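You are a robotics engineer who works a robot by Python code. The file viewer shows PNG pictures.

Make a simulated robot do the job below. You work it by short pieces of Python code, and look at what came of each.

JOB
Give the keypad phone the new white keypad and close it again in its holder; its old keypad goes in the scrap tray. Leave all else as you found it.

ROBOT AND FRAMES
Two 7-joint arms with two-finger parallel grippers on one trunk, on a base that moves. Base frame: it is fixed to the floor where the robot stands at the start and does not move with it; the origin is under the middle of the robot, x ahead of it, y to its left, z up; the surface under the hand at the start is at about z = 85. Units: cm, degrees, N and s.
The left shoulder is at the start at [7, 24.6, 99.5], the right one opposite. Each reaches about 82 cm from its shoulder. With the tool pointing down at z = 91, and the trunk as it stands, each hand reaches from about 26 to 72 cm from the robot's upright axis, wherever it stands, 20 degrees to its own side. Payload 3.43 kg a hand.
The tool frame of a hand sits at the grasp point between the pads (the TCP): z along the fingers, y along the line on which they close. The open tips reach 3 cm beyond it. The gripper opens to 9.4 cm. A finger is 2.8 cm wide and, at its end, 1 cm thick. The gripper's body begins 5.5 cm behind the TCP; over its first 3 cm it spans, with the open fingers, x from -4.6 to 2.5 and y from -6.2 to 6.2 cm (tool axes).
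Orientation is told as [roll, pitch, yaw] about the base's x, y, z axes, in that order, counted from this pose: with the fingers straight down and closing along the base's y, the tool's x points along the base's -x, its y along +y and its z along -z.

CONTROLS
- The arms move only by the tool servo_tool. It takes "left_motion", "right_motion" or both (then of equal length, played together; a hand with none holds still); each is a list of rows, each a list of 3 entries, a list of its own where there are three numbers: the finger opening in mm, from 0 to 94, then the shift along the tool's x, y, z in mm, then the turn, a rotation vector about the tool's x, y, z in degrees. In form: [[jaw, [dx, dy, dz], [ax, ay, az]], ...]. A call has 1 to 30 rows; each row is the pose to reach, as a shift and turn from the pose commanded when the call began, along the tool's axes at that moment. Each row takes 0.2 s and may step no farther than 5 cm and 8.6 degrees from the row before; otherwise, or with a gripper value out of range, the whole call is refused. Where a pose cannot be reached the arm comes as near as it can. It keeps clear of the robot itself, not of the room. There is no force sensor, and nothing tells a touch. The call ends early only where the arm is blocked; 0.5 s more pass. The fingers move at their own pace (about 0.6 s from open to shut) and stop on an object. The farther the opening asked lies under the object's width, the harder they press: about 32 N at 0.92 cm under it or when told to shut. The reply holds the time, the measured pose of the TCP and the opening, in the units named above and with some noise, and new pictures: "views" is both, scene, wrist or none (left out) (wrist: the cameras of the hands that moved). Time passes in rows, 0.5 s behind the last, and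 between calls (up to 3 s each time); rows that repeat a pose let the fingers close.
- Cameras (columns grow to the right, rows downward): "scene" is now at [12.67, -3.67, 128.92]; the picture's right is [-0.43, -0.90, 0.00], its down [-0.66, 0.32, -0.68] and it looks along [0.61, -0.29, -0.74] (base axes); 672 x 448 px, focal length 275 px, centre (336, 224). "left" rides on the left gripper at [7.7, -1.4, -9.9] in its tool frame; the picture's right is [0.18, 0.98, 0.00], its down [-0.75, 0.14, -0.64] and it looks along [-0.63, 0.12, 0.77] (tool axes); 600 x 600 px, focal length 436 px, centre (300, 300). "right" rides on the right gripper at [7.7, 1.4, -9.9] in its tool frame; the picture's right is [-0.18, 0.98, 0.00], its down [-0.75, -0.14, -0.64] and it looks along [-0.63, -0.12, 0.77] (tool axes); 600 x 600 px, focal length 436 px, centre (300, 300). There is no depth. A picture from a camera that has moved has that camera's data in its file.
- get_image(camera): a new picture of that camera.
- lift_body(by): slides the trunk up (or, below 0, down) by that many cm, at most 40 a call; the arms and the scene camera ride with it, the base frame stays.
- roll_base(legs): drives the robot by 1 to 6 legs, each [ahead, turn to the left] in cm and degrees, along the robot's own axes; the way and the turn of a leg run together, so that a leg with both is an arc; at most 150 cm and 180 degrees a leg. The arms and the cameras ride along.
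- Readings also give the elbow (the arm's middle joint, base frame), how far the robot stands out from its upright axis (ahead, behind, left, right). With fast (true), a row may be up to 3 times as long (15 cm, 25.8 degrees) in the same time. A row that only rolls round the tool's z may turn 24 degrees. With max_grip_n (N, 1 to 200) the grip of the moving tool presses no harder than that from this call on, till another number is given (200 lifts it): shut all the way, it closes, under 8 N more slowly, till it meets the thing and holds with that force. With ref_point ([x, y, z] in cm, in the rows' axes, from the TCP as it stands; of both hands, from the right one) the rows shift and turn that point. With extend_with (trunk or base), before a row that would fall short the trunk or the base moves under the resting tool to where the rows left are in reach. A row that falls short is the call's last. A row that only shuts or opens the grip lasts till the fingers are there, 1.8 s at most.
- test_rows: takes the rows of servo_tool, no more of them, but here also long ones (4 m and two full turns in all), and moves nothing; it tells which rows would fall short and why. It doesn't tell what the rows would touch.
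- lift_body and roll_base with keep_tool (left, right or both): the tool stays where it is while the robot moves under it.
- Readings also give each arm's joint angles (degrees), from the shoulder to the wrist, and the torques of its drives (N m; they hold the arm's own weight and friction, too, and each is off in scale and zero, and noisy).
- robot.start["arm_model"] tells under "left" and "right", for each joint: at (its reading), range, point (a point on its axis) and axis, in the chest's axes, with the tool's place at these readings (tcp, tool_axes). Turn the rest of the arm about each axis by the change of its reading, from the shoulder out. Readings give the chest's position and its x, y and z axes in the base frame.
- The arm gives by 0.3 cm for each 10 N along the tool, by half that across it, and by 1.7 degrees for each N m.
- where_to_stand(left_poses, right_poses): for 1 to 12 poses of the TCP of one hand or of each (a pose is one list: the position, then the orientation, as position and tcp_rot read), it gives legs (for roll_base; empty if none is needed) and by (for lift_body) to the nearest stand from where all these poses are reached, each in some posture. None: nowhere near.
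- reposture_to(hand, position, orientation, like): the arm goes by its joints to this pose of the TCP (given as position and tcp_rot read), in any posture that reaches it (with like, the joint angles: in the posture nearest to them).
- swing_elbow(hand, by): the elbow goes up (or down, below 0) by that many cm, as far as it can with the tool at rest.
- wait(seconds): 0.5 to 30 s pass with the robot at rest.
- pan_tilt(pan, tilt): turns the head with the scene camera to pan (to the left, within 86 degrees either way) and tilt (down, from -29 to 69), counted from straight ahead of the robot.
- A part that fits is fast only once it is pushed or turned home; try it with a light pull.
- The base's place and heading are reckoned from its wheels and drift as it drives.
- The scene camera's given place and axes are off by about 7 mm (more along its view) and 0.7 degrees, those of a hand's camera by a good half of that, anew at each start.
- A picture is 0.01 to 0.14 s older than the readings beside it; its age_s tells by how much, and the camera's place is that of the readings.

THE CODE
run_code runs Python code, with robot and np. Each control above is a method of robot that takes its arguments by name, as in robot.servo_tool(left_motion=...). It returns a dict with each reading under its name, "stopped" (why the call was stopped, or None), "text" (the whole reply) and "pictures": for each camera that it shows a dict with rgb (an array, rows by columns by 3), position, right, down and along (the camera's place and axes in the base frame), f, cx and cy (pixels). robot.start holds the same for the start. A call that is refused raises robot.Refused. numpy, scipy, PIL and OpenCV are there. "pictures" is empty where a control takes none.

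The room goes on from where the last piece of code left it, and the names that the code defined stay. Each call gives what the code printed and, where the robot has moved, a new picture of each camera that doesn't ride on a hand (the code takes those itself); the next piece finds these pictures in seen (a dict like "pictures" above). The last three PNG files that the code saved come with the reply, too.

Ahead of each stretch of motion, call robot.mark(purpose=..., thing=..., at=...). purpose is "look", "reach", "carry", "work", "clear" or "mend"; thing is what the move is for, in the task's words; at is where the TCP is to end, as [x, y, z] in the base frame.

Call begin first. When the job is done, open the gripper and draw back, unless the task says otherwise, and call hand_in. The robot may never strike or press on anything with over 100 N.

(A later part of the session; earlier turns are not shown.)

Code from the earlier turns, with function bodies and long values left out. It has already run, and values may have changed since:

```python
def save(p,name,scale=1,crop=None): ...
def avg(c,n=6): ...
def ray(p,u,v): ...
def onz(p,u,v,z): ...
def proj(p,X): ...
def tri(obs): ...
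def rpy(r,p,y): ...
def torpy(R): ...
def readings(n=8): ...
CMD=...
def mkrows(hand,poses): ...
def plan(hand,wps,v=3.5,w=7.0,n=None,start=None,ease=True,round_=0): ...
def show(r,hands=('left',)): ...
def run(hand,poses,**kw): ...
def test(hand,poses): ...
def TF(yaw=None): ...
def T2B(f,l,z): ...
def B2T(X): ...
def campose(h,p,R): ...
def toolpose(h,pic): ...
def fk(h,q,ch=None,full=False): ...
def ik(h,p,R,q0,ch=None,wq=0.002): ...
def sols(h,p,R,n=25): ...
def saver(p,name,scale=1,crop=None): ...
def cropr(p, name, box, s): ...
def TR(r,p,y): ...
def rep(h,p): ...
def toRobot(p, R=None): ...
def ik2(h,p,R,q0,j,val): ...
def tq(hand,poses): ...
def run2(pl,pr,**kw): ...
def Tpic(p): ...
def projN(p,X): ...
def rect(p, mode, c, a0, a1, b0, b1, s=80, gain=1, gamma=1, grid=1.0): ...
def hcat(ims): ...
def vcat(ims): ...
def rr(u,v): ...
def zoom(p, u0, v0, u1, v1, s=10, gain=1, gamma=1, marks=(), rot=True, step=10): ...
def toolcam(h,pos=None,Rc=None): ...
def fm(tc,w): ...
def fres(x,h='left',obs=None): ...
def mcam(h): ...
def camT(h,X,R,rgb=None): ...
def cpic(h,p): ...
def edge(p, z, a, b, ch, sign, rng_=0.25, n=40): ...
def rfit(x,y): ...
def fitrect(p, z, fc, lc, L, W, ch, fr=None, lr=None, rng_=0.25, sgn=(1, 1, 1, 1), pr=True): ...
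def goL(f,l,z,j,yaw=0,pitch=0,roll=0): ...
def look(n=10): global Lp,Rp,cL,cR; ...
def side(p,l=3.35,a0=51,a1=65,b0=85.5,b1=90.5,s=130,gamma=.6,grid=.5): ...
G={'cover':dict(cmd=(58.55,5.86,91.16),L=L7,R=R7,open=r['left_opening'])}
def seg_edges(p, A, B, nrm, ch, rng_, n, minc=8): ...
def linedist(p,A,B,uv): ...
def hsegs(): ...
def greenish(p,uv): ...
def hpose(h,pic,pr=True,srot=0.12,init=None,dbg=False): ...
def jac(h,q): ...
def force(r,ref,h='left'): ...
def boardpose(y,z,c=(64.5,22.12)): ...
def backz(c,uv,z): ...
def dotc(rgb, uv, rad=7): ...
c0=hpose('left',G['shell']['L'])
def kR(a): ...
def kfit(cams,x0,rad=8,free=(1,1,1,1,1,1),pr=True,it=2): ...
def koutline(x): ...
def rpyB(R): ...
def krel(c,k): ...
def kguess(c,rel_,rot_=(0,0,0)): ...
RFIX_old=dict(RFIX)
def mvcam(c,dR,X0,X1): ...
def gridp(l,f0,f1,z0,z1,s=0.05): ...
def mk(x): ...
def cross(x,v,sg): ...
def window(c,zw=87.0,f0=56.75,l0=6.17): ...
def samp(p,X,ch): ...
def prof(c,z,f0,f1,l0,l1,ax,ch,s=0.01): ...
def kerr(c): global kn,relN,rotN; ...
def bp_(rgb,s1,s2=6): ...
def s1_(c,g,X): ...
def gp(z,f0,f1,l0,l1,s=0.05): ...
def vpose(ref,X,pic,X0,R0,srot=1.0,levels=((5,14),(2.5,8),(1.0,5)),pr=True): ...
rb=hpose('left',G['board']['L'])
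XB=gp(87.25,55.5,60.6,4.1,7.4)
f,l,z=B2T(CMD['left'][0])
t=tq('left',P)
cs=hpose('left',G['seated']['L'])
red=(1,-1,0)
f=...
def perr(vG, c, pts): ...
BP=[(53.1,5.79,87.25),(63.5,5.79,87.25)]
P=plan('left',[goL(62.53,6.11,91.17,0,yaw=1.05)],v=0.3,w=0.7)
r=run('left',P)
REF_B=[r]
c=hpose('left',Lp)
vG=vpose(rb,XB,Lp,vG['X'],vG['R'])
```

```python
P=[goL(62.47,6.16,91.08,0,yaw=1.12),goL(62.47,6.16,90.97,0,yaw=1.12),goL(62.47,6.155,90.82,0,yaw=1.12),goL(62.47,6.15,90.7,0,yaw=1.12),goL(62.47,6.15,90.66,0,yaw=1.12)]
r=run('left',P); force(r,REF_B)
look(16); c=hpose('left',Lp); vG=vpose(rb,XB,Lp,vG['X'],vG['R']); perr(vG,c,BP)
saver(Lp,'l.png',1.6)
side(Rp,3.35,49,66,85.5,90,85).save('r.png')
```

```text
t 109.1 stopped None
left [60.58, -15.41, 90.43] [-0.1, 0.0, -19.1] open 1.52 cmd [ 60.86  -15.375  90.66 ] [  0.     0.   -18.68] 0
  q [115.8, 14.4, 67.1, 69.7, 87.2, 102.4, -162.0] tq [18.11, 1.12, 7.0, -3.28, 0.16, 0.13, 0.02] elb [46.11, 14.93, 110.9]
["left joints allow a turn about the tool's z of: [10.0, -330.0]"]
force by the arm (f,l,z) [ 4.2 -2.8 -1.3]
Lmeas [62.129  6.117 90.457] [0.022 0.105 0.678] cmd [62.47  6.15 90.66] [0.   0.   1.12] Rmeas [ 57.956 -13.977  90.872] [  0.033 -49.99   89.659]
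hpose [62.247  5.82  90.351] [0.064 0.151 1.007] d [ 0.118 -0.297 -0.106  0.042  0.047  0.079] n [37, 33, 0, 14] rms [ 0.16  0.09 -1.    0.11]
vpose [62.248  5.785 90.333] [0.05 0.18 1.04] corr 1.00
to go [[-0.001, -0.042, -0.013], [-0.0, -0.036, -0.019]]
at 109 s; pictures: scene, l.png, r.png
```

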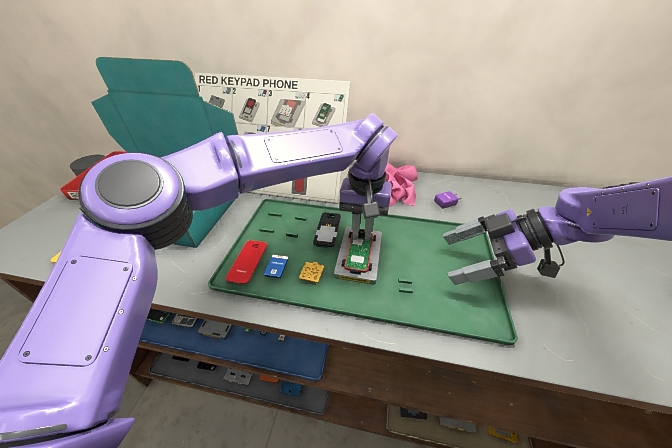

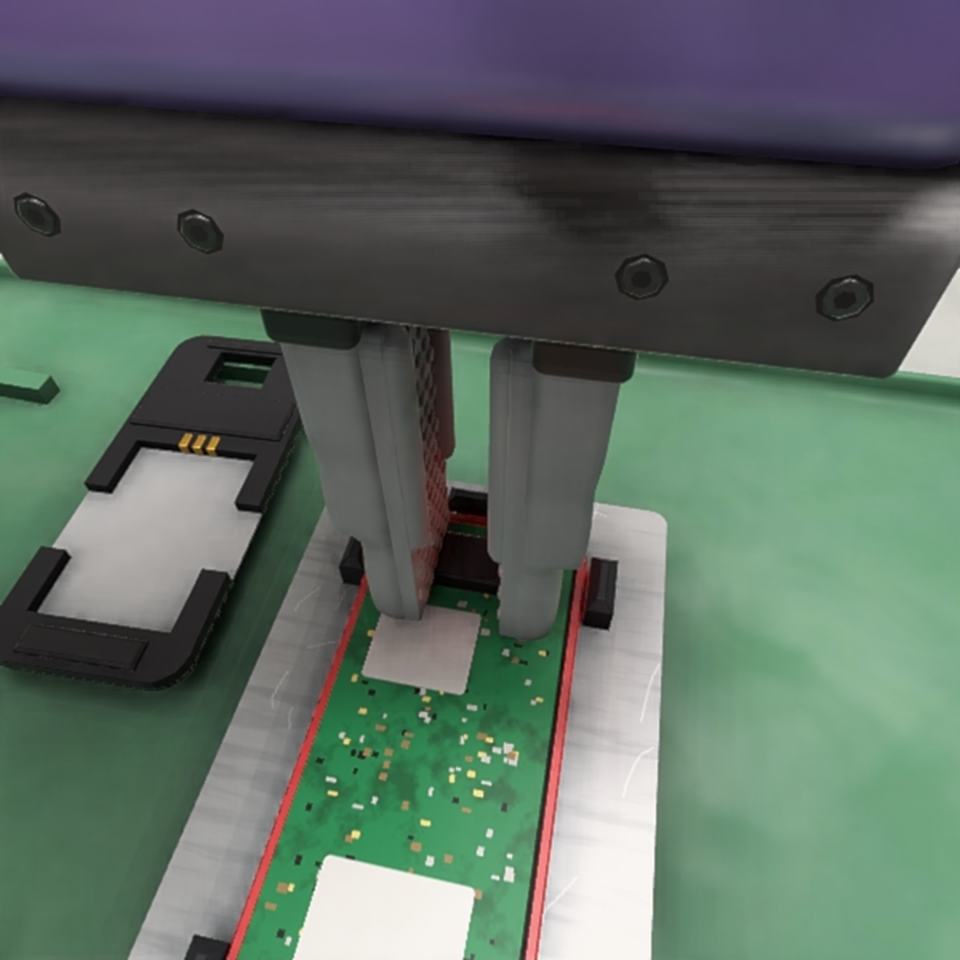

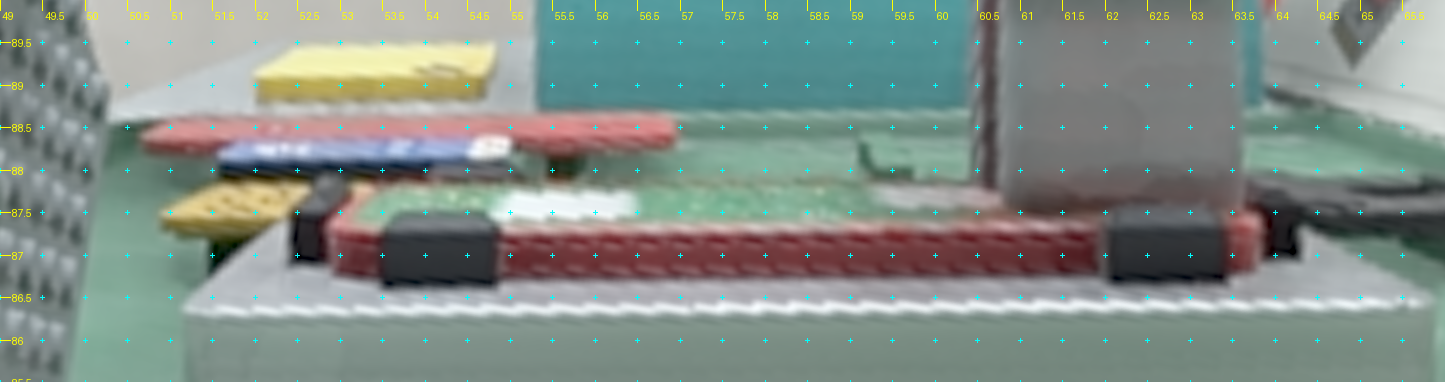

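```python
robot.mark(purpose='work',thing='circuit board: press home',at=list(T2B(62.47,6.11,90.4)))
P=[goL(62.47,6.11,90.55,0,yaw=1.12),goL(62.47,6.11,90.4,0,yaw=1.12)]
r=run('left',P); force(r,REF_B)
look(); c=hpose('left',Lp); vG=vpose(rb,XB,Lp,vG['X'],vG['R']); perr(vG,c,BP)
robot.mark(purpose='clear',thing='circuit board',at=list(T2B(62.47,6.11,92.0)))
P=[goL(62.47,6.11,90.62,0,yaw=1.12),goL(62.47,6.11,90.62,24,yaw=1.12)]
P+=plan('left',[goL(62.4,6.15,92.2,30,yaw=1.2)],v=0.8,n=3,start=list(P[-1]))
r=run('left',P)
look(16); c=hpose('left',Lp); vG=vpose(rb,XB,Lp,c['X'],c['R']); perr(vG,c,BP)
saver(Lp,'l.png',1.6)
side(Rp,3.35,49,66,85.5,90,85).save('r.png')
```

```text
t 109.7 stopped None
left [60.62, -15.42, 90.38] [-0.1, 0.1, -19.1] open 1.52 cmd [ 60.847 -15.412  90.4  ] [  0.     0.   -18.68] 0
  q [115.7, 14.2, 67.1, 69.3, 87.2, 102.4, -162.1] tq [17.39, 0.83, 6.89, -2.85, 0.06, -0.16, 0.12] elb [46.47, 14.72, 110.81]
["left joints allow a turn about the tool's z of: [10.0, -330.0]"]
force by the arm (f,l,z) [ 3.6 -3.1 -2.5]
Lmeas [62.247  6.081 90.447] [-0.059  0.091  0.757] cmd [62.47  6.11 90.4 ] [0.   0.   1.12] Rmeas [ 57.947 -13.981  90.892] [  0.014 -49.988  89.672]
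hpose [62.289  5.744 90.335] [-0.001  0.163  1.008] d [ 0.042 -0.337 -0.112  0.057  0.072  0.001] n [38, 33, 0, 14] rms [ 0.26  0.09 -1.    0.14]
vpose [62.247  5.785 90.334] [0.04 0.16 1.03] corr 1.00
to go [[-0.042, 0.04, -0.001], [-0.041, 0.043, -0.001]]
t 111.3 stopped None
left [60.52, -15.52, 91.76] [-0.2, 0.1, -18.8] open 2.92 cmd [ 60.794 -15.351  92.2  ] [  0.    0.  -18.6] 30.0
  q [117.1, 13.7, 67.3, 68.3, 87.6, 104.2, -162.9] tq [19.05, 1.03, 6.83, -3.32, 0.19, 0.2, 0.04] elb [45.83, 14.72, 111.64]
["left joints allow a turn about the tool's z of: [0.0, -330.0]"]
Lmeas [62.216  6.021 91.906] [-0.2    0.143  1.075] cmd [62.4   6.15 92.2 ] [0.  0.  1.2] Rmeas [ 57.96  -13.988  90.873] [  0.034 -49.995  89.655]
hpose [62.223  5.635 91.824] [-0.202  0.159  1.439] d [ 0.007 -0.386 -0.082 -0.002  0.016  0.113] n [35, 33, 0, 18] rms [ 0.07  0.07 -1.    0.05]
vpose [62.108  5.616 91.866] [-0.1  -0.28  1.01] corr 0.99
to go [[-0.078, 0.058, -0.027], [-0.078, -0.02, 0.053]]
at 111 s; pictures: scene, l.png, r.png
```

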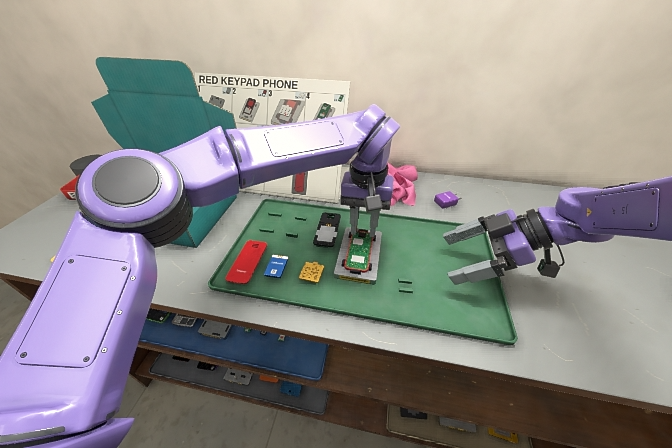

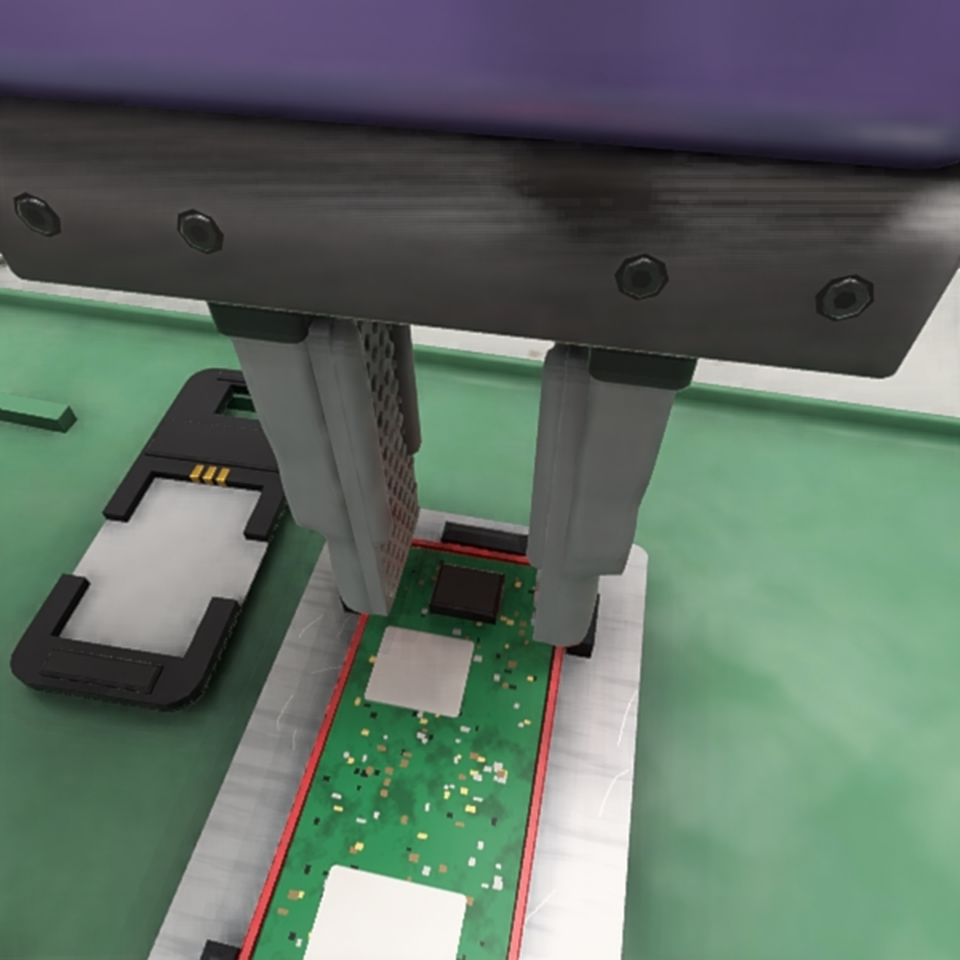

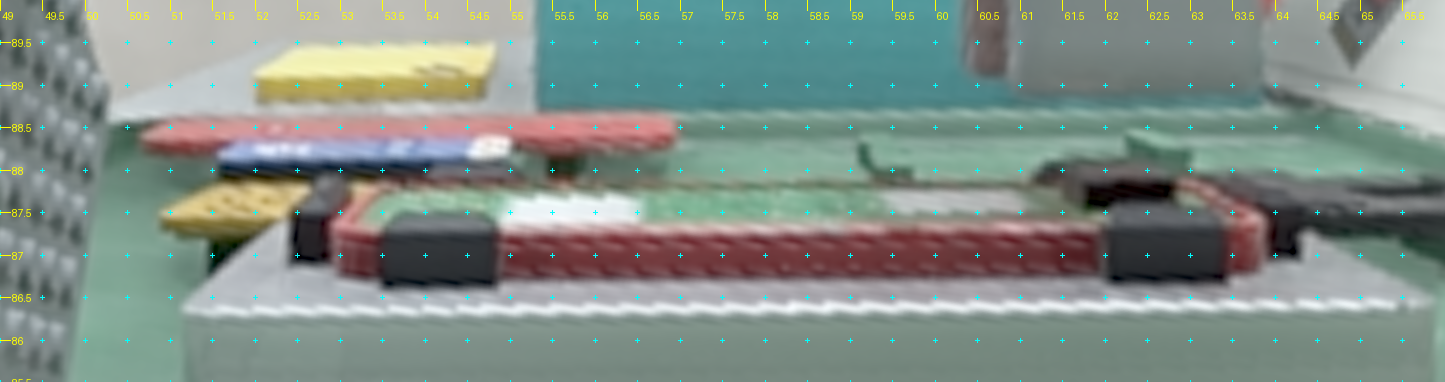

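```python
G['boardin']=dict(L=Lp,R=Rp); cb=c
for f in (56.5,58,60):
    print(f,'board L %.3f R %.3f'%(cross(*prof(cb,87.25,f-.3,f+.3,7.75,8.1,'l',(0,1,0)),-1),cross(*prof(cb,87.25,f-.3,f+.3,3.5,3.85,'l',(0,1,0)),1)),'shell R inner %.3f outer L %.3f'%(cross(*prof(cb,87.3,f-.3,f+.3,3.4,3.7,'l',(1,0,0)),-1),cross(*prof(cb,87.3,f-.3,f+.3,8.0,8.35,'l',red),-1)))
print('far outer',cross(*prof(cb,87.3,63.8,64.2,5,6.5,'f',red),-1), cross(*prof(rb,87.3,63.7,64.2,5.9,6.4,'f',red),-1))
q=dict(RFIX_old); q['rgb']=G['board']['R']['rgb']
vcat([rect(q,'side',3.35,51,65,86,88.8,100,gamma=.6,grid=.5),side(Rp,3.35,51,65,86,88.8,100)]).save('r.png')
cf=hpose('left',G['frame']['L'])
print(G['frame']['cmd'][0],G['frame']['open'],B2T(G['frame']['rest'][0]))
hcat([rect(cb,'top',87.28,3,8.5,52.3,64.5,100,gamma=.6,grid=.5),rect(cf,'top',87.68,3,8.5,52.3,64.5,100,gamma=.5,grid=.5)]).save('c.png')
```

```text
56.5 board L 7.913 R 3.629 shell R inner 3.573 outer L 8.135
58 board L 7.923 R 3.636 shell R inner 3.574 outer L 8.135
60 board L 7.927 R 3.644 shell R inner 3.576 outer L 8.136
far outer 63.91208043487416 63.83417960193787
hpose [58.483  5.794 90.631] [-0.121  0.105 -0.026] d [ 0.014 -0.116 -0.11   0.094  0.082  0.093] n [24, 28, 10, 22] rms [0.13 0.09 0.16 0.14]
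Traceback (most recent call last):
  File "code111", line 8, in <module>
    print(G['frame']['cmd'][0],G['frame']['open'],B2T(G['frame']['rest'][0]))
                                                  ~~~^^^^^^^^^^^^^^^^^^^^^^^
  File "code7", line 58, in B2T
    def B2T(X): return TF().T@np.array(X)
                       ~~~~~~^~~~~~~~~~~~
ValueError: matmul: Input operand 1 does not have enough dimensions (has 0, gufunc core with signature (n?,k),(k,m?)->(n?,m?) requires 1)
at 111 s; pictures: r.png
```

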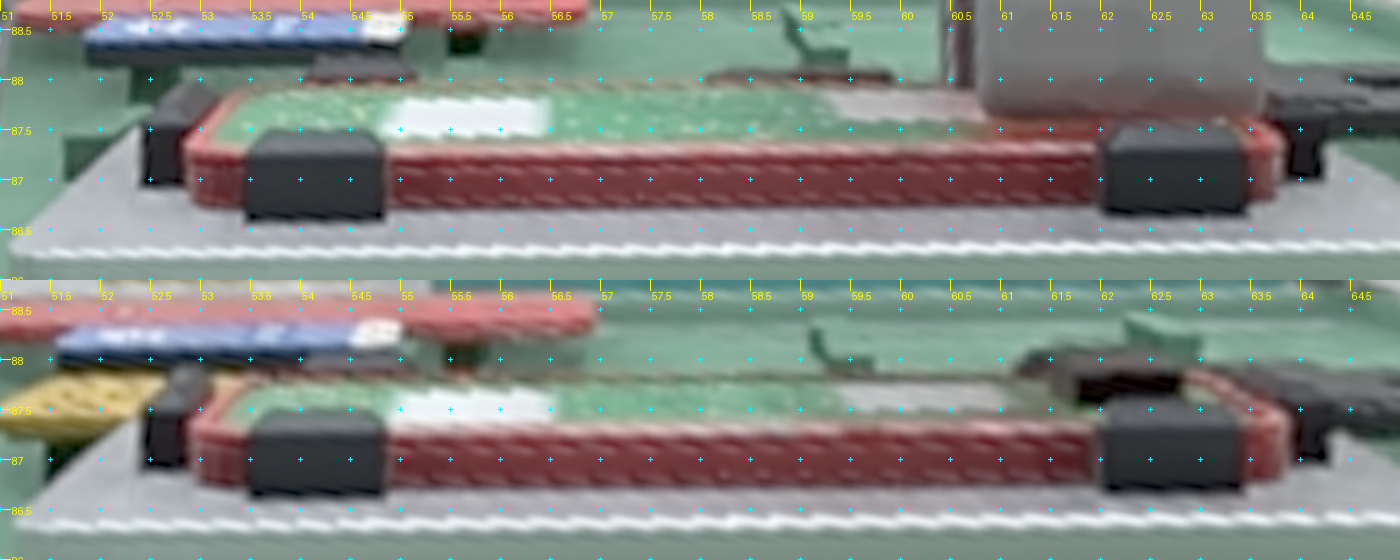

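```python
print(G['frame']['cmd'],G['frame']['open'],G['frame']['rest'])
robot.mark(purpose='reach',thing='middle frame',at=list(T2B(64.72,14.5,89.32)))
P=plan('left',[goL(63.4,10,92.6,48,yaw=2),goL(64.72,14.5,92.0,56,yaw=2.5),goL(64.72,14.5,90.4,56,yaw=2.5)],v=2.4,round_=0.5)
t=tq('left',P); print(len(P),t)
if t.startswith('every'): r=run('left',P)
look()
saver(Lp,'l.png',1.6)
cO=cpic('left',G['frame']['Lopen']); print(cO['X'],torpy(cO['R']))
hcat([rect(cf,'top',87.68,3,8.5,52.3,64.5,85,gamma=.5,grid=.5),rect(cL,'top',86.4,11.5,17.5,58.5,70.7,85,gamma=.5,grid=.5),rect(cO,'top',86.4,11.5,17.5,58.5,70.7,85,gamma=.5,grid=.5)]).save('c.png')
```

```text
(58.65, 5.86, 90.98, -0.15) 4.71 (64.72, 14.5, 89.32, 2.5)
6 every row is in reach
t 113.1 stopped None
left [65.59, -8.33, 90.11] [-0.3, 0.1, -17.8] open 5.62 cmd [65.806 -8.28  90.4  ] [  0.    0.  -17.3] 56.0
  q [116.4, 23.4, 63.8, 70.4, 86.2, 102.4, -169.3] tq [18.49, -0.29, 7.2, -3.15, 0.14, 0.06, 0.04] elb [46.91, 19.84, 110.5]
["left joints allow a turn about the tool's z of: [0.0, -340.0]"]
Lmeas [64.696 14.515 90.181] [-0.346  0.091  2.109] cmd [64.72 14.5  90.4 ] [0.  0.  2.5] Rmeas [ 57.956 -13.977  90.881] [  0.019 -49.984  89.668]
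[64.787 14.524 89.185] [-0.066 -0.122  2.055]
at 113 s; pictures: scene, l.png, c.png
```

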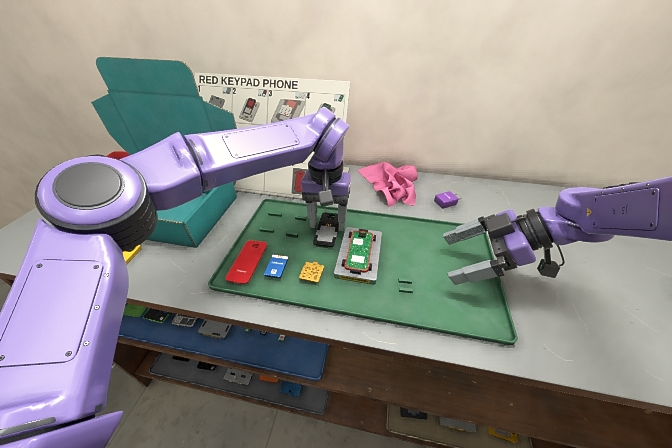

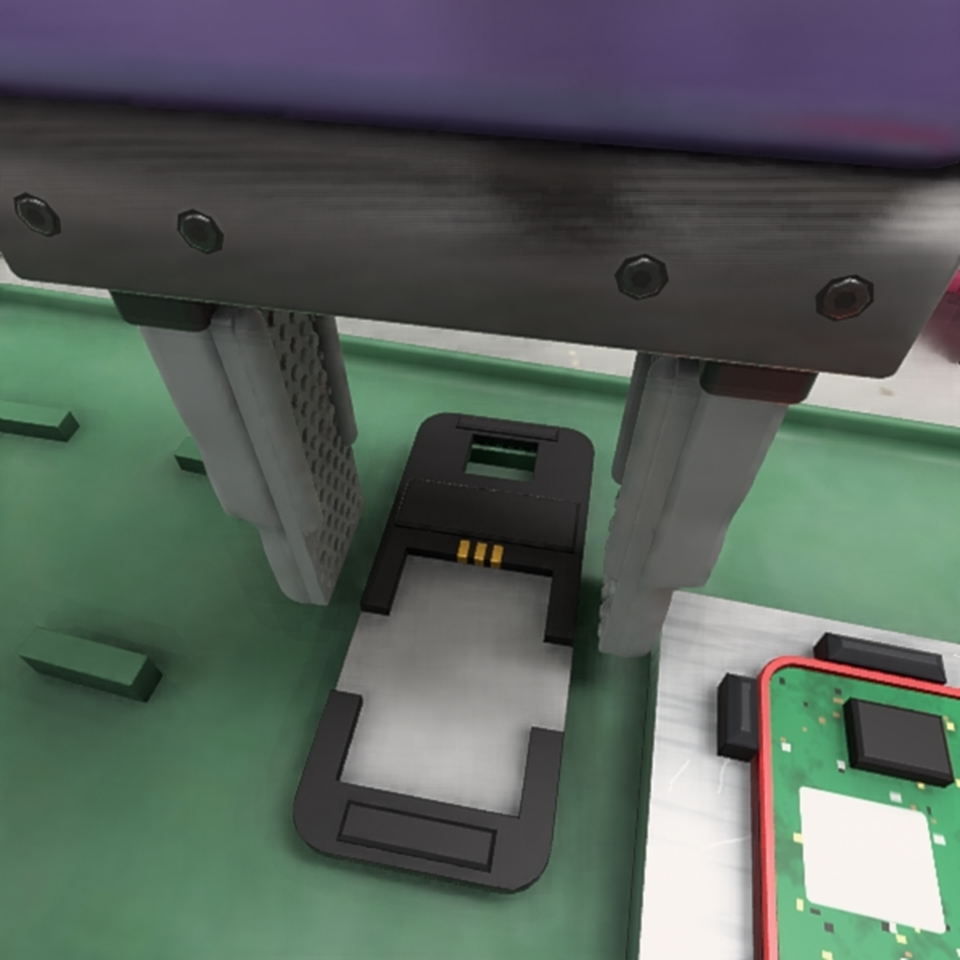

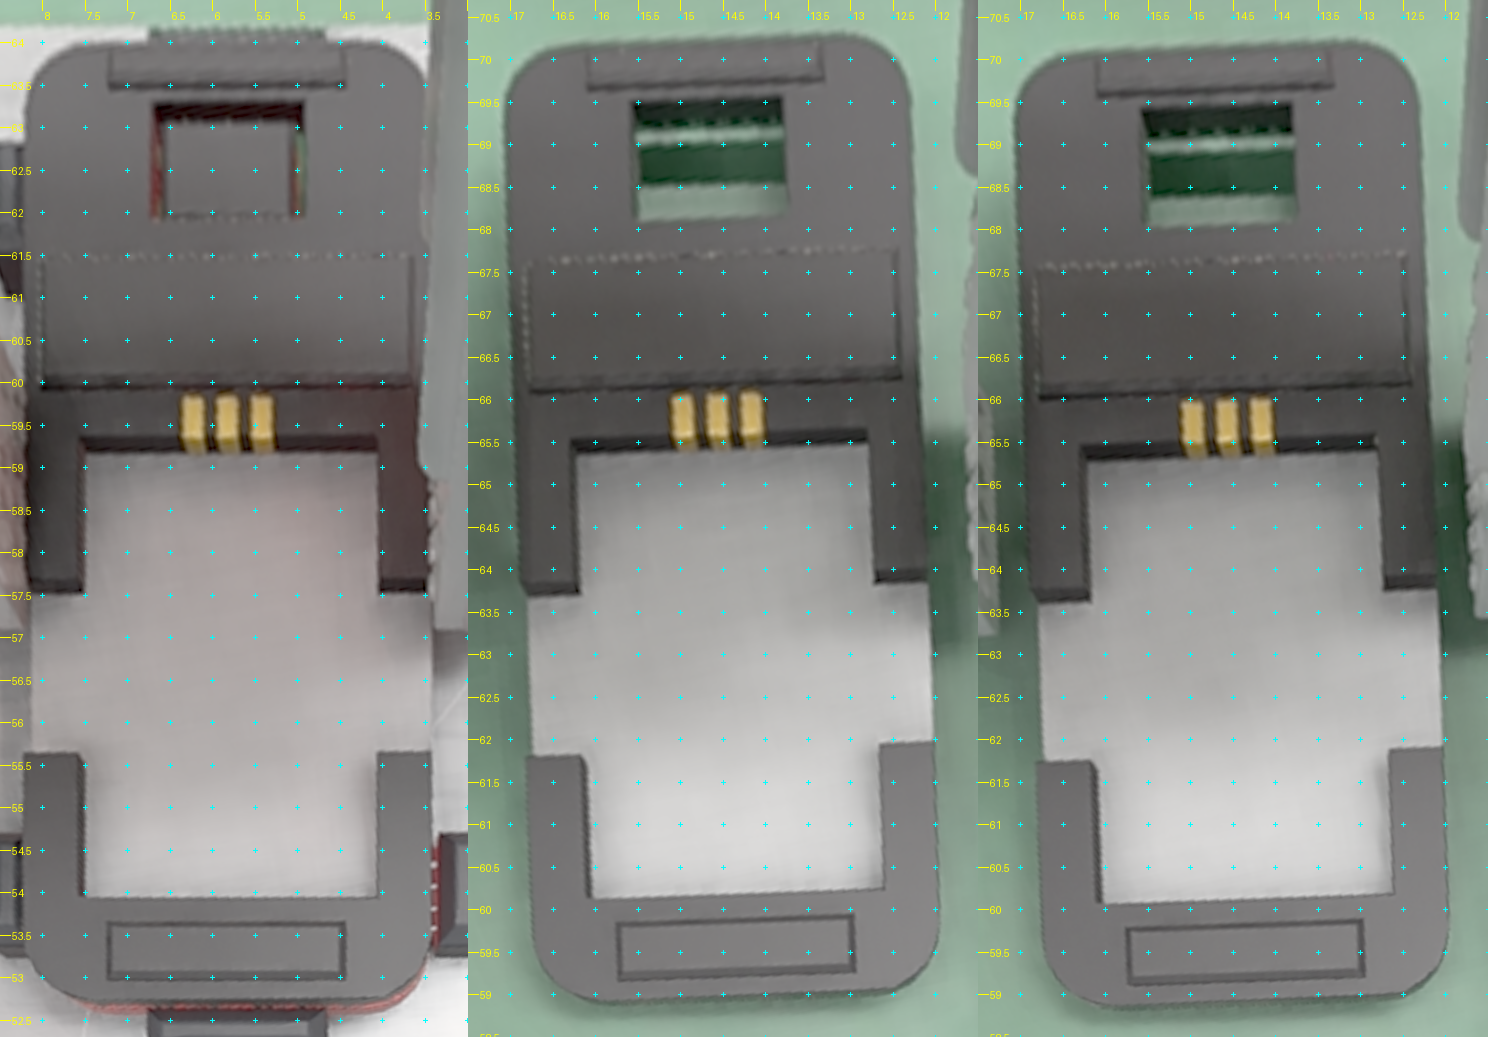

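```python
XF=np.r_[gp(87.68,52.95,55.9,3.6,8.0),gp(87.68,57.7,59.1,3.9,4.4),gp(87.68,57.7,59.1,7.2,7.8),gp(87.6,59.05,60.1,4,7.6)]
vO=vpose(cf,XF,G['frame']['Lopen'],cf['X'],cf['R'],srot=0.2)
vR=vpose(cf,XF,G['frame']['Lrest'],cf['X'],cf['R'],srot=0.2)
vN=vpose(cf,XF,Lp,cf['X']+np.array([-0.1,0,1.0]),cf['R'],srot=0.2)
hcat([rect(x,'top',87.68,3,8.5,52.3,64.5,85,gamma=.5,grid=.5) for x in (cf,vN,vO)]).save('c.png')
```

```text
vpose [58.6    5.816 90.524] [-0.24  0.09  0.  ] corr 0.98
vpose [58.482  5.792 90.631] [-0.1   0.08 -0.03] corr 0.99
vpose [58.459  5.826 91.466] [-0.51  0.13  0.07] corr 0.98
at 113 s; pictures: c.png
```

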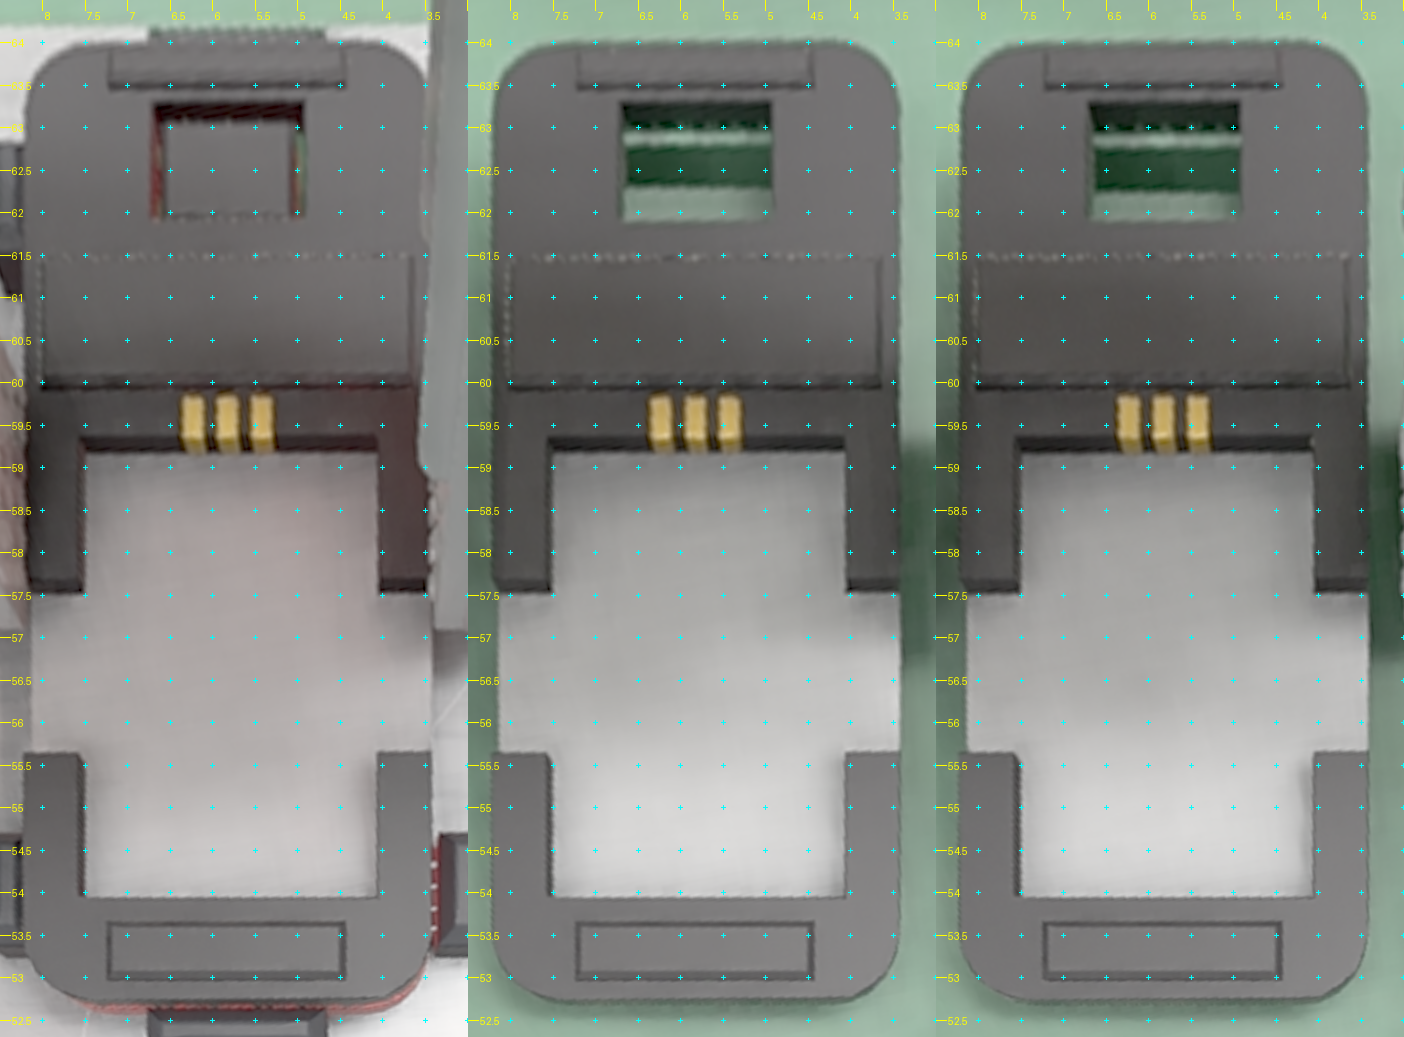

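```python
P=plan('left',[goL(64.76,14.48,89.48,56,yaw=2.45)],v=0.45)
r=run('left',P)
look(); vN=vpose(cf,XF,Lp,cf['X'],cf['R'],srot=0.2)
if abs(vN['X'][2]-90.57)<0.08:
    r=run('left',[goL(64.76,14.48,89.48,0,yaw=2.45)],max_grip_n=25)
    look(); vG=vpose(cf,XF,Lp,cf['X'],cf['R'],srot=0.5)
saver(Lp,'l.png',1.6)
```

```text
t 114.3 stopped None
left [65.62, -8.32, 89.1] [-0.3, 0.1, -17.8] open 5.62 cmd [65.836 -8.313 89.48 ] [  0.     0.   -17.35] 56.0
  q [115.5, 23.4, 63.8, 70.5, 86.0, 101.4, -168.6] tq [18.25, -0.08, 7.09, -2.7, 0.12, 0.02, 0.11] elb [47.03, 19.58, 110.36]
["left joints allow a turn about the tool's z of: [0.0, -340.0]"]
Lmeas [64.593 14.451 89.395] [-0.446  0.108  2.033] cmd [64.76 14.48 89.48] [0.   0.   2.45] Rmeas [ 57.966 -13.974  90.881] [  0.032 -49.984  89.658]
vpose [58.554  5.762 90.635] [-0.44  0.22  0.06] corr 0.99
t 115.1 stopped None
left [65.65, -8.34, 89.05] [-0.3, 0.1, -17.8] open 4.76 cmd [65.836 -8.313 89.48 ] [  0.     0.   -17.35] 0
  q [115.4, 23.4, 63.8, 70.5, 86.0, 101.4, -168.6] tq [18.46, -0.1, 7.08, -2.78, 0.17, 0.17, 0.06] elb [47.03, 19.58, 110.36]
["left joints allow a turn about the tool's z of: [0.0, -340.0]"]
Lmeas [64.618 14.448 89.347] [-0.449  0.092  2.034] cmd [64.76 14.48 89.48] [0.   0.   2.45] Rmeas [ 57.956 -13.977  90.872] [  0.029 -49.989  89.66 ]
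vpose [58.569  5.819 90.575] [-0.52  0.18  0.11] corr 0.99
at 115 s; pictures: scene, l.png
```

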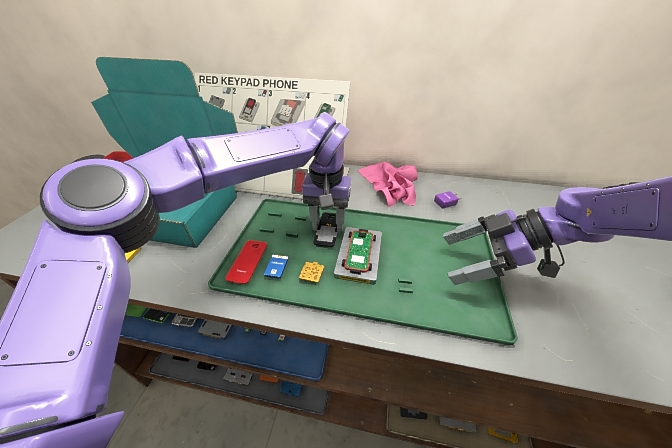

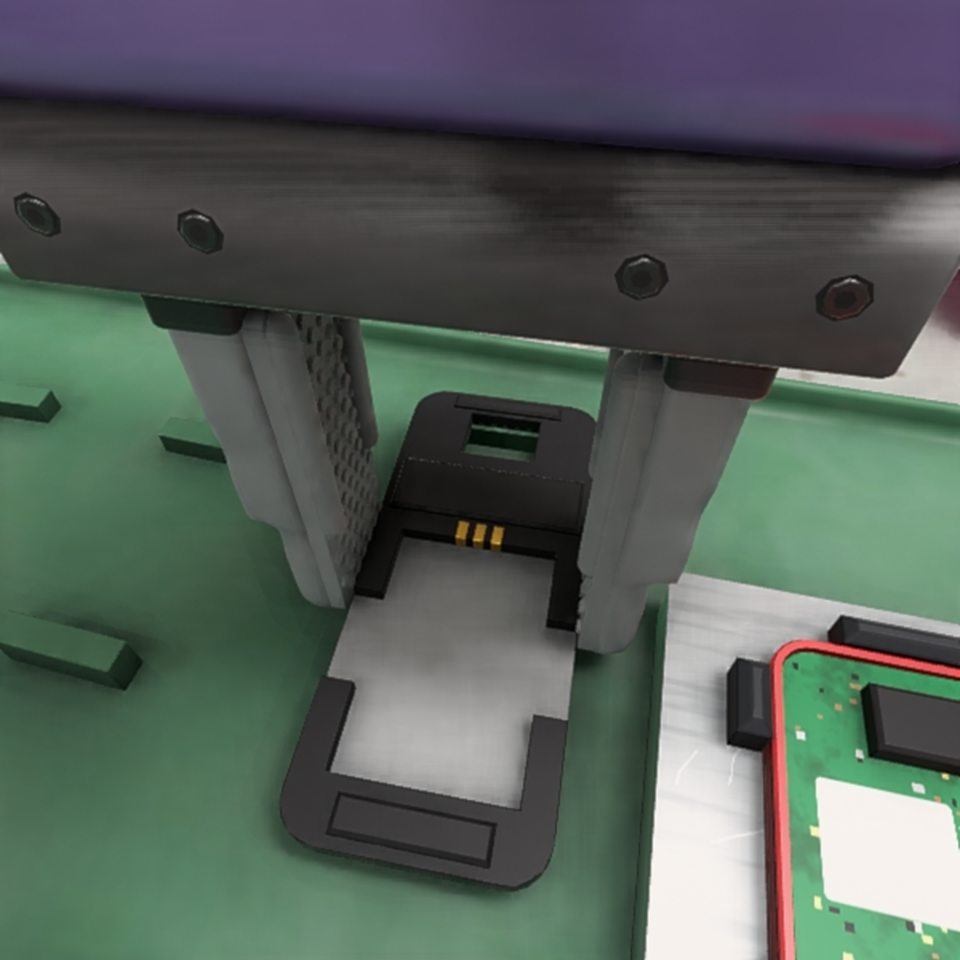

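```python
robot.mark(purpose='carry',thing='middle frame onto the phone',at=list(T2B(58.75,6.1,90.9)))
P=plan('left',[goL(64.7,14.45,90.6,0,yaw=2.6)],v=0.6,n=2)
P+=plan('left',[goL(64.2,13.8,92.7,0,yaw=2.6),goL(59.3,6.9,92.9,0,yaw=0.1),goL(58.78,6.12,92.5,0,yaw=-0.05,roll=-0.2),goL(58.78,6.12,91.62,0,yaw=-0.05,roll=-0.2)],v=2.4,round_=0.5,start=list(P[-1]))
t=tq('left',P); print(len(P),t)
if t.startswith('every'): r=run('left',P); REF_M=[r]
look(16); c=hpose('left',Lp); vG=vpose(cf,XF,Lp,vG['X'],vG['R'],srot=0.5)
FP=[(52.8,5.81,87.68),(64.0,5.81,87.68),(58.4,3.4,87.68),(58.4,8.2,87.68)]
perr(vG,c,FP)
saver(Lp,'l.png',1.6)
side(Rp,3.35,49,66,85.5,90,85).save('r.png')
```

```text
9 every row is in reach
t 117.5 stopped None
left [57.22, -14.25, 91.33] [-0.5, -0.2, -20.2] open 4.76 cmd [ 57.378 -14.153  91.62 ] [ -0.2    0.   -19.85] 0.0
  q [118.6, 19.2, 68.9, 80.7, 87.2, 101.3, -156.3] tq [16.88, 1.71, 7.88, -2.74, 0.21, 0.03, 0.04] elb [45.94, 17.68, 112.08]
["left joints allow a turn about the tool's z of: [10.0, -330.0]"]
Lmeas [58.566  6.007 91.344] [-0.581 -0.203 -0.363] cmd [58.78  6.12 91.62] [-0.2   0.   -0.05] Rmeas [ 57.956 -13.977  90.882] [  0.027 -49.986  89.662]
hpose [58.575  5.65  91.277] [-0.589 -0.155  0.01 ] d [ 0.009 -0.357 -0.067 -0.007  0.048  0.123] n [25, 26, 7, 5] rms [0.05 0.1  0.12 0.08]
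vpose [58.569  5.823 90.58 ] [-0.63  0.25  0.13] corr 0.99
to go [[-0.027, 0.159, -0.656], [-0.025, 0.182, -0.735], [-0.021, 0.171, -0.694], [-0.031, 0.171, -0.698]]
at 118 s; pictures: scene, l.png, r.png
```

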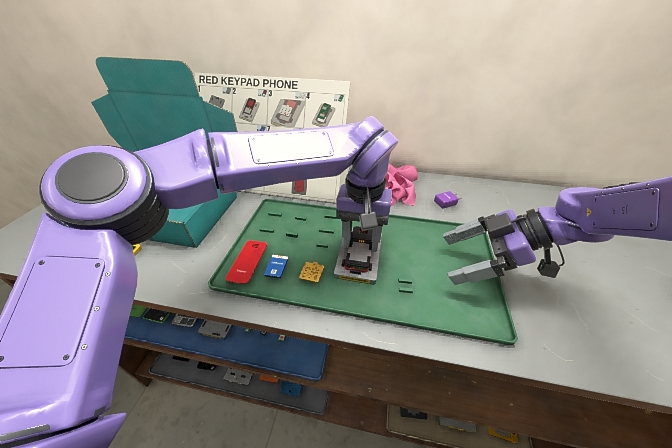

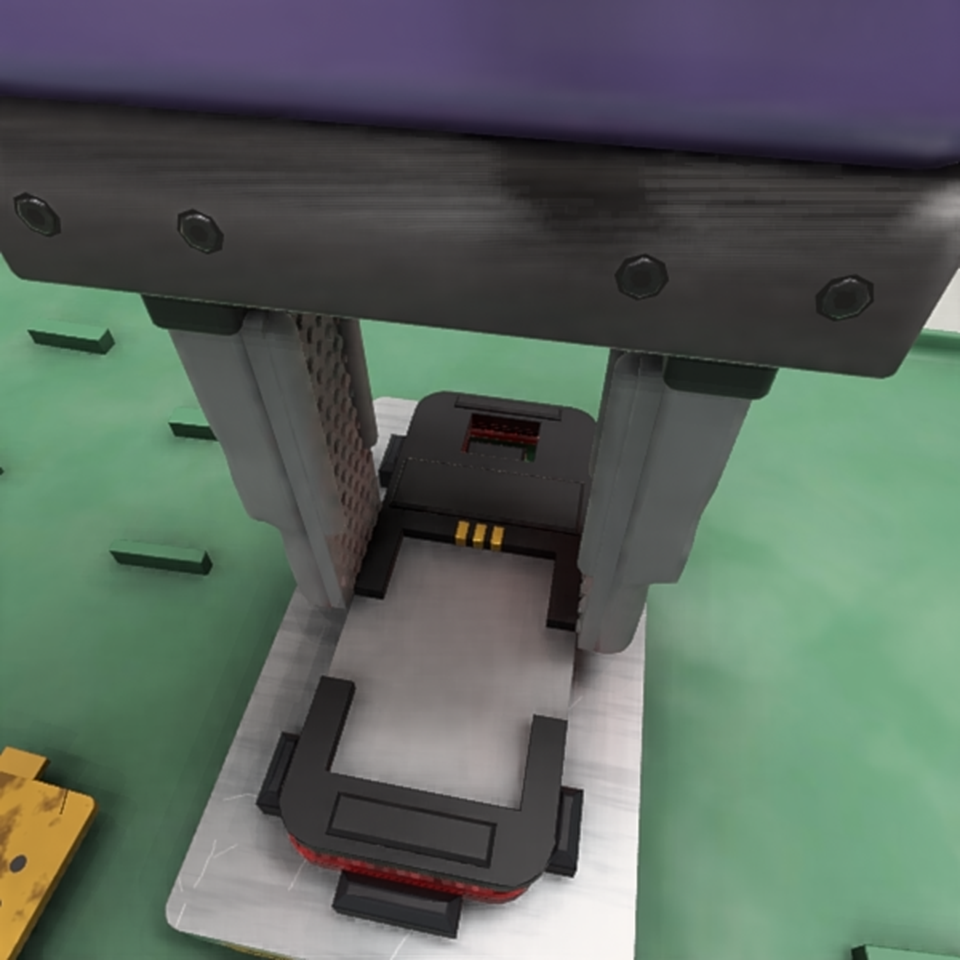

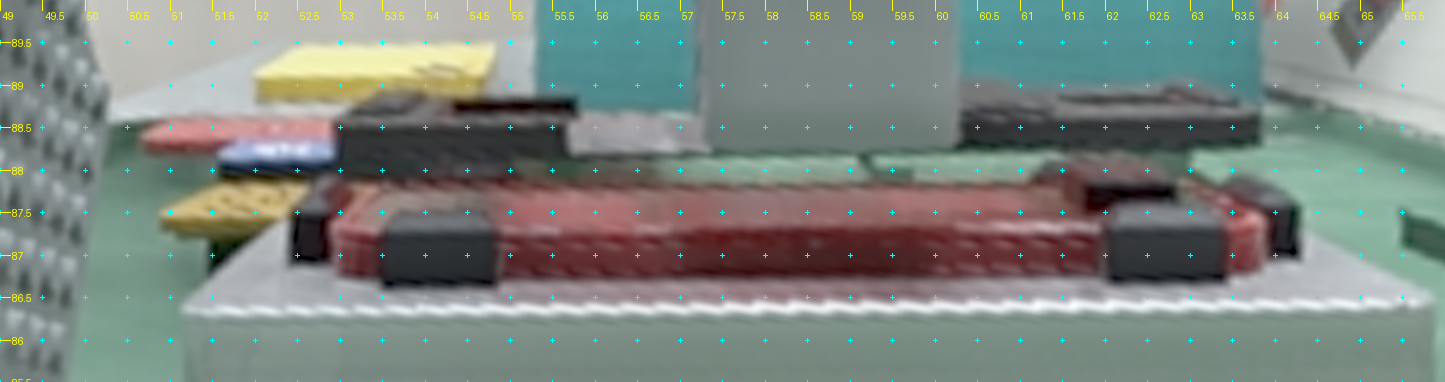

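```python
ZF=87.83
XF=np.r_[gp(ZF,52.95,55.85,3.6,7.95),gp(ZF,57.6,59.0,3.9,4.4),gp(ZF,57.6,59.0,7.2,7.8),gp(ZF-.08,58.95,60.0,4,7.6)]
vG=vpose(cf,XF,Lp,vG['X'],vG['R'],srot=0.5)
vv=vpose(cf,XF,G['frame']['Lopen'],cf['X'],cf['R'],srot=0.2)
g=(0,1,0)
fl=cross(*prof(vv,ZF,54,55.3,7.9,8.5,'l',g),1); fr=cross(*prof(vv,ZF,54,55.3,3.1,3.7,'l',g),-1)
fl2=cross(*prof(vv,ZF,61.8,62.8,7.9,8.5,'l',g),1); fr2=cross(*prof(vv,ZF,61.8,62.8,3.1,3.7,'l',g),-1)
ff=cross(*prof(vv,ZF,63.6,64.2,4.0,4.4,'f',g),1); fn=cross(*prof(vv,ZF,52.4,53,5,6.5,'f',(1,1,1)),1)
print('frame',fl,fr,fl2,fr2,ff,fn)
print('shell near outer (seated)',cross(*prof(cs,87.3,52.5,52.85,5,6.5,'f',(1,0,0)),1))
hcat([rect(vv,'top',ZF,3,8.5,52.3,64.5,100,gamma=.5,grid=.5),rect(cb,'top',87.3,3,8.5,52.3,64.5,100,gamma=.6,grid=.5),rect(cs,'top',87.3,3,8.5,52.3,64.5,100,gamma=.6,grid=.5)]).save('c.png')
```

```text
vpose [58.568  5.824 90.58 ] [-0.65  0.24  0.13] corr 0.99
vpose [58.598  5.814 90.526] [-0.21  0.09  0.01] corr 0.99
frame 8.199448982816016 3.4050105303081004 8.178308045154939 3.414422265178956 63.86442196587585 52.73411113285155
shell near outer (seated) 52.731198344140495
at 118 s; pictures: c.png
```

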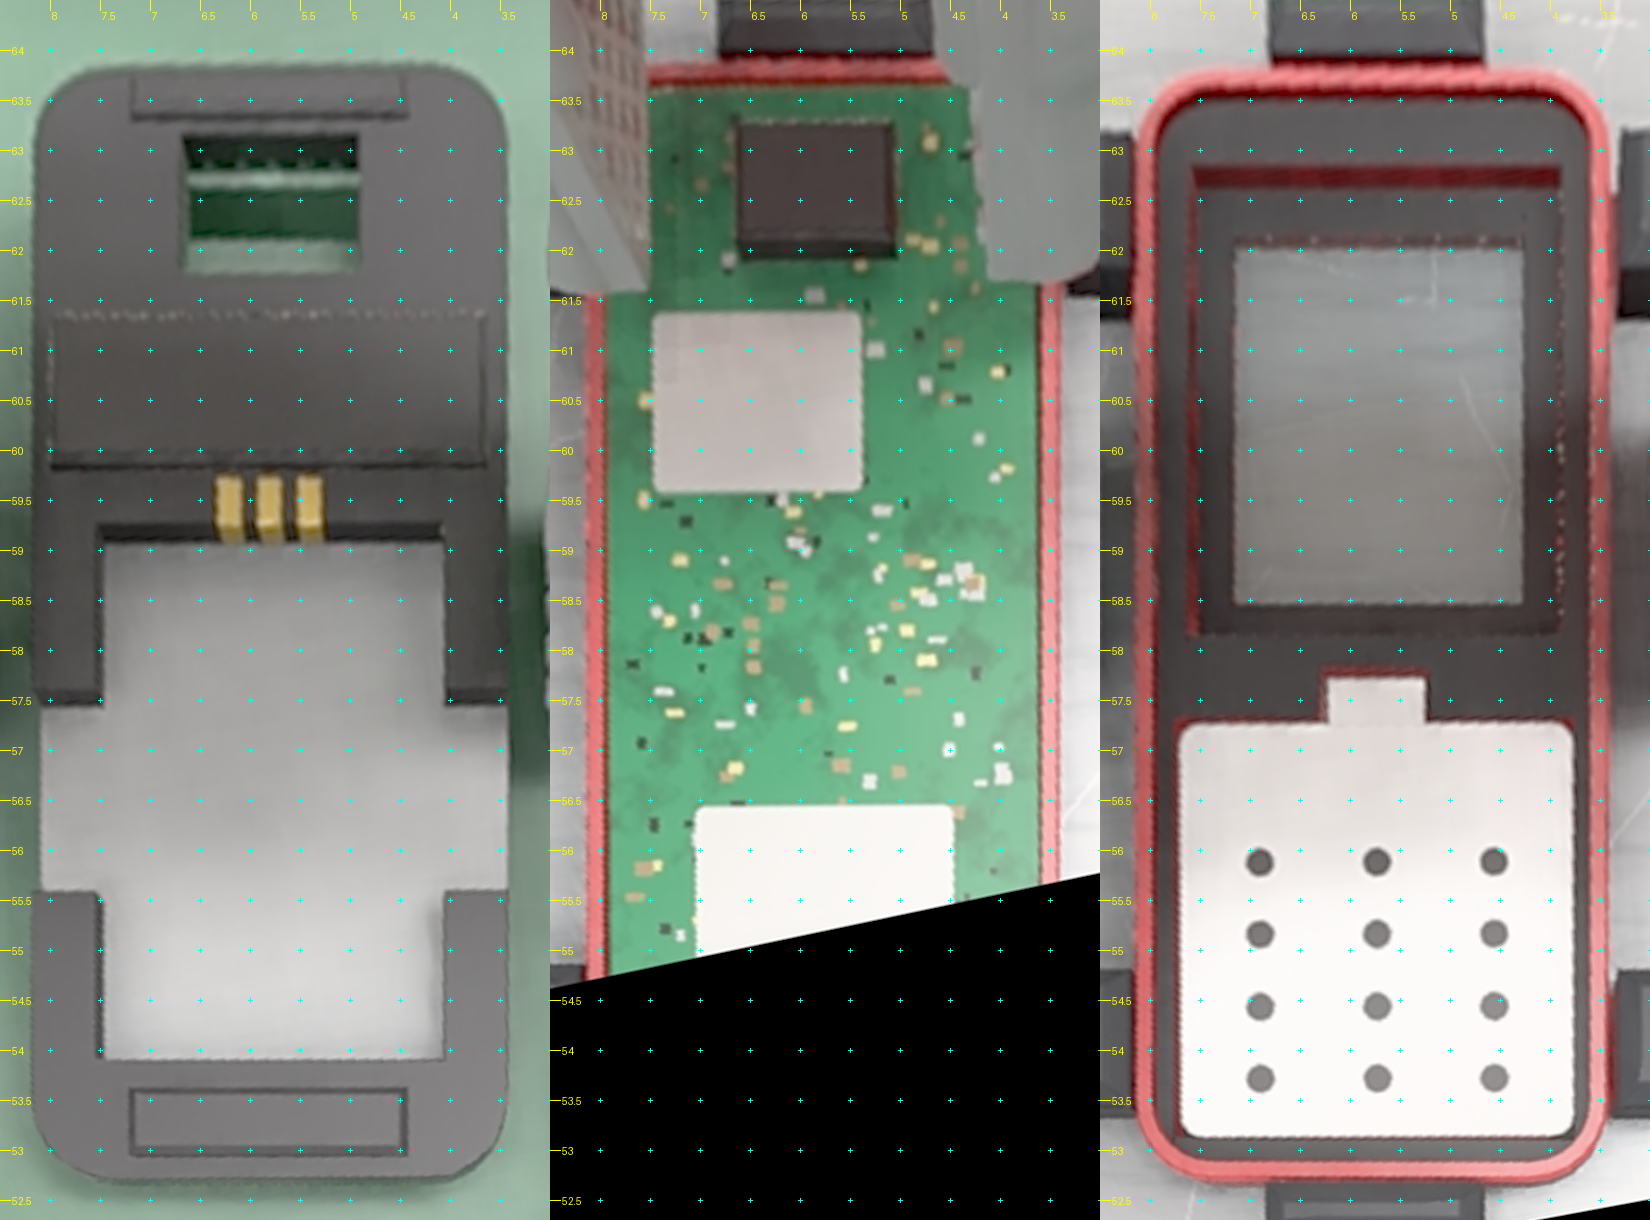

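```python
FP=[(52.75,5.8,ZF),(63.85,5.8,ZF),(58.3,3.4,ZF),(58.3,8.2,ZF)]
def ferr():
    global c,vG
    look(16); c=hpose('left',Lp); vG=vpose(cf,XF,Lp,vG['X'],vG['R'],srot=0.5)
    e=perr(vG,c,FP)+np.array([0.045,-0.03,-0.15]); print('corrected',e.round(3).tolist()); return e
P=plan('left',[goL(58.8,6.24,91.08,0,yaw=0.05,roll=-0.2,pitch=0.35)],v=0.3,w=0.7)
r=run('left',P); REF_M.append(r)
ferr()
saver(Lp,'l.png',1.6)
side(Rp,3.35,49,66,85.5,90,85).save('r.png')
```

```text
t 118.6 stopped None
left [57.31, -14.14, 90.72] [-0.7, 0.4, -20.1] open 4.76 cmd [ 57.438 -14.047  91.08 ] [ -0.2    0.35 -19.75] 0.0
  q [118.1, 19.4, 68.6, 80.7, 87.3, 101.1, -156.4] tq [17.07, 1.78, 7.44, -2.5, 0.13, 0.03, 0.11] elb [46.13, 17.69, 111.68]
["left joints allow a turn about the tool's z of: [10.0, -330.0]"]
Lmeas [58.501  6.263 90.775] [-0.637  0.376 -0.23 ] cmd [58.8   6.24 91.08] [-0.2   0.35  0.05] Rmeas [ 57.969 -13.983  90.872] [  0.041 -49.988  89.651]
hpose [58.619  5.852 90.714] [-0.587  0.489  0.114] d [ 0.118 -0.412 -0.061  0.05   0.113  0.094] n [24, 28, 7, 12] rms [0.16 0.08 0.48 0.13]
vpose [58.568  5.823 90.578] [-0.63  0.22  0.12] corr 0.99
to go [[-0.038, -0.032, -0.164], [-0.037, -0.029, -0.111], [-0.038, -0.03, -0.136], [-0.038, -0.031, -0.14]]
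corrected [[0.007, -0.062, -0.314], [0.008, -0.059, -0.261], [0.007, -0.06, -0.286], [0.007, -0.061, -0.29]]
at 119 s; pictures: scene, l.png, r.png
```

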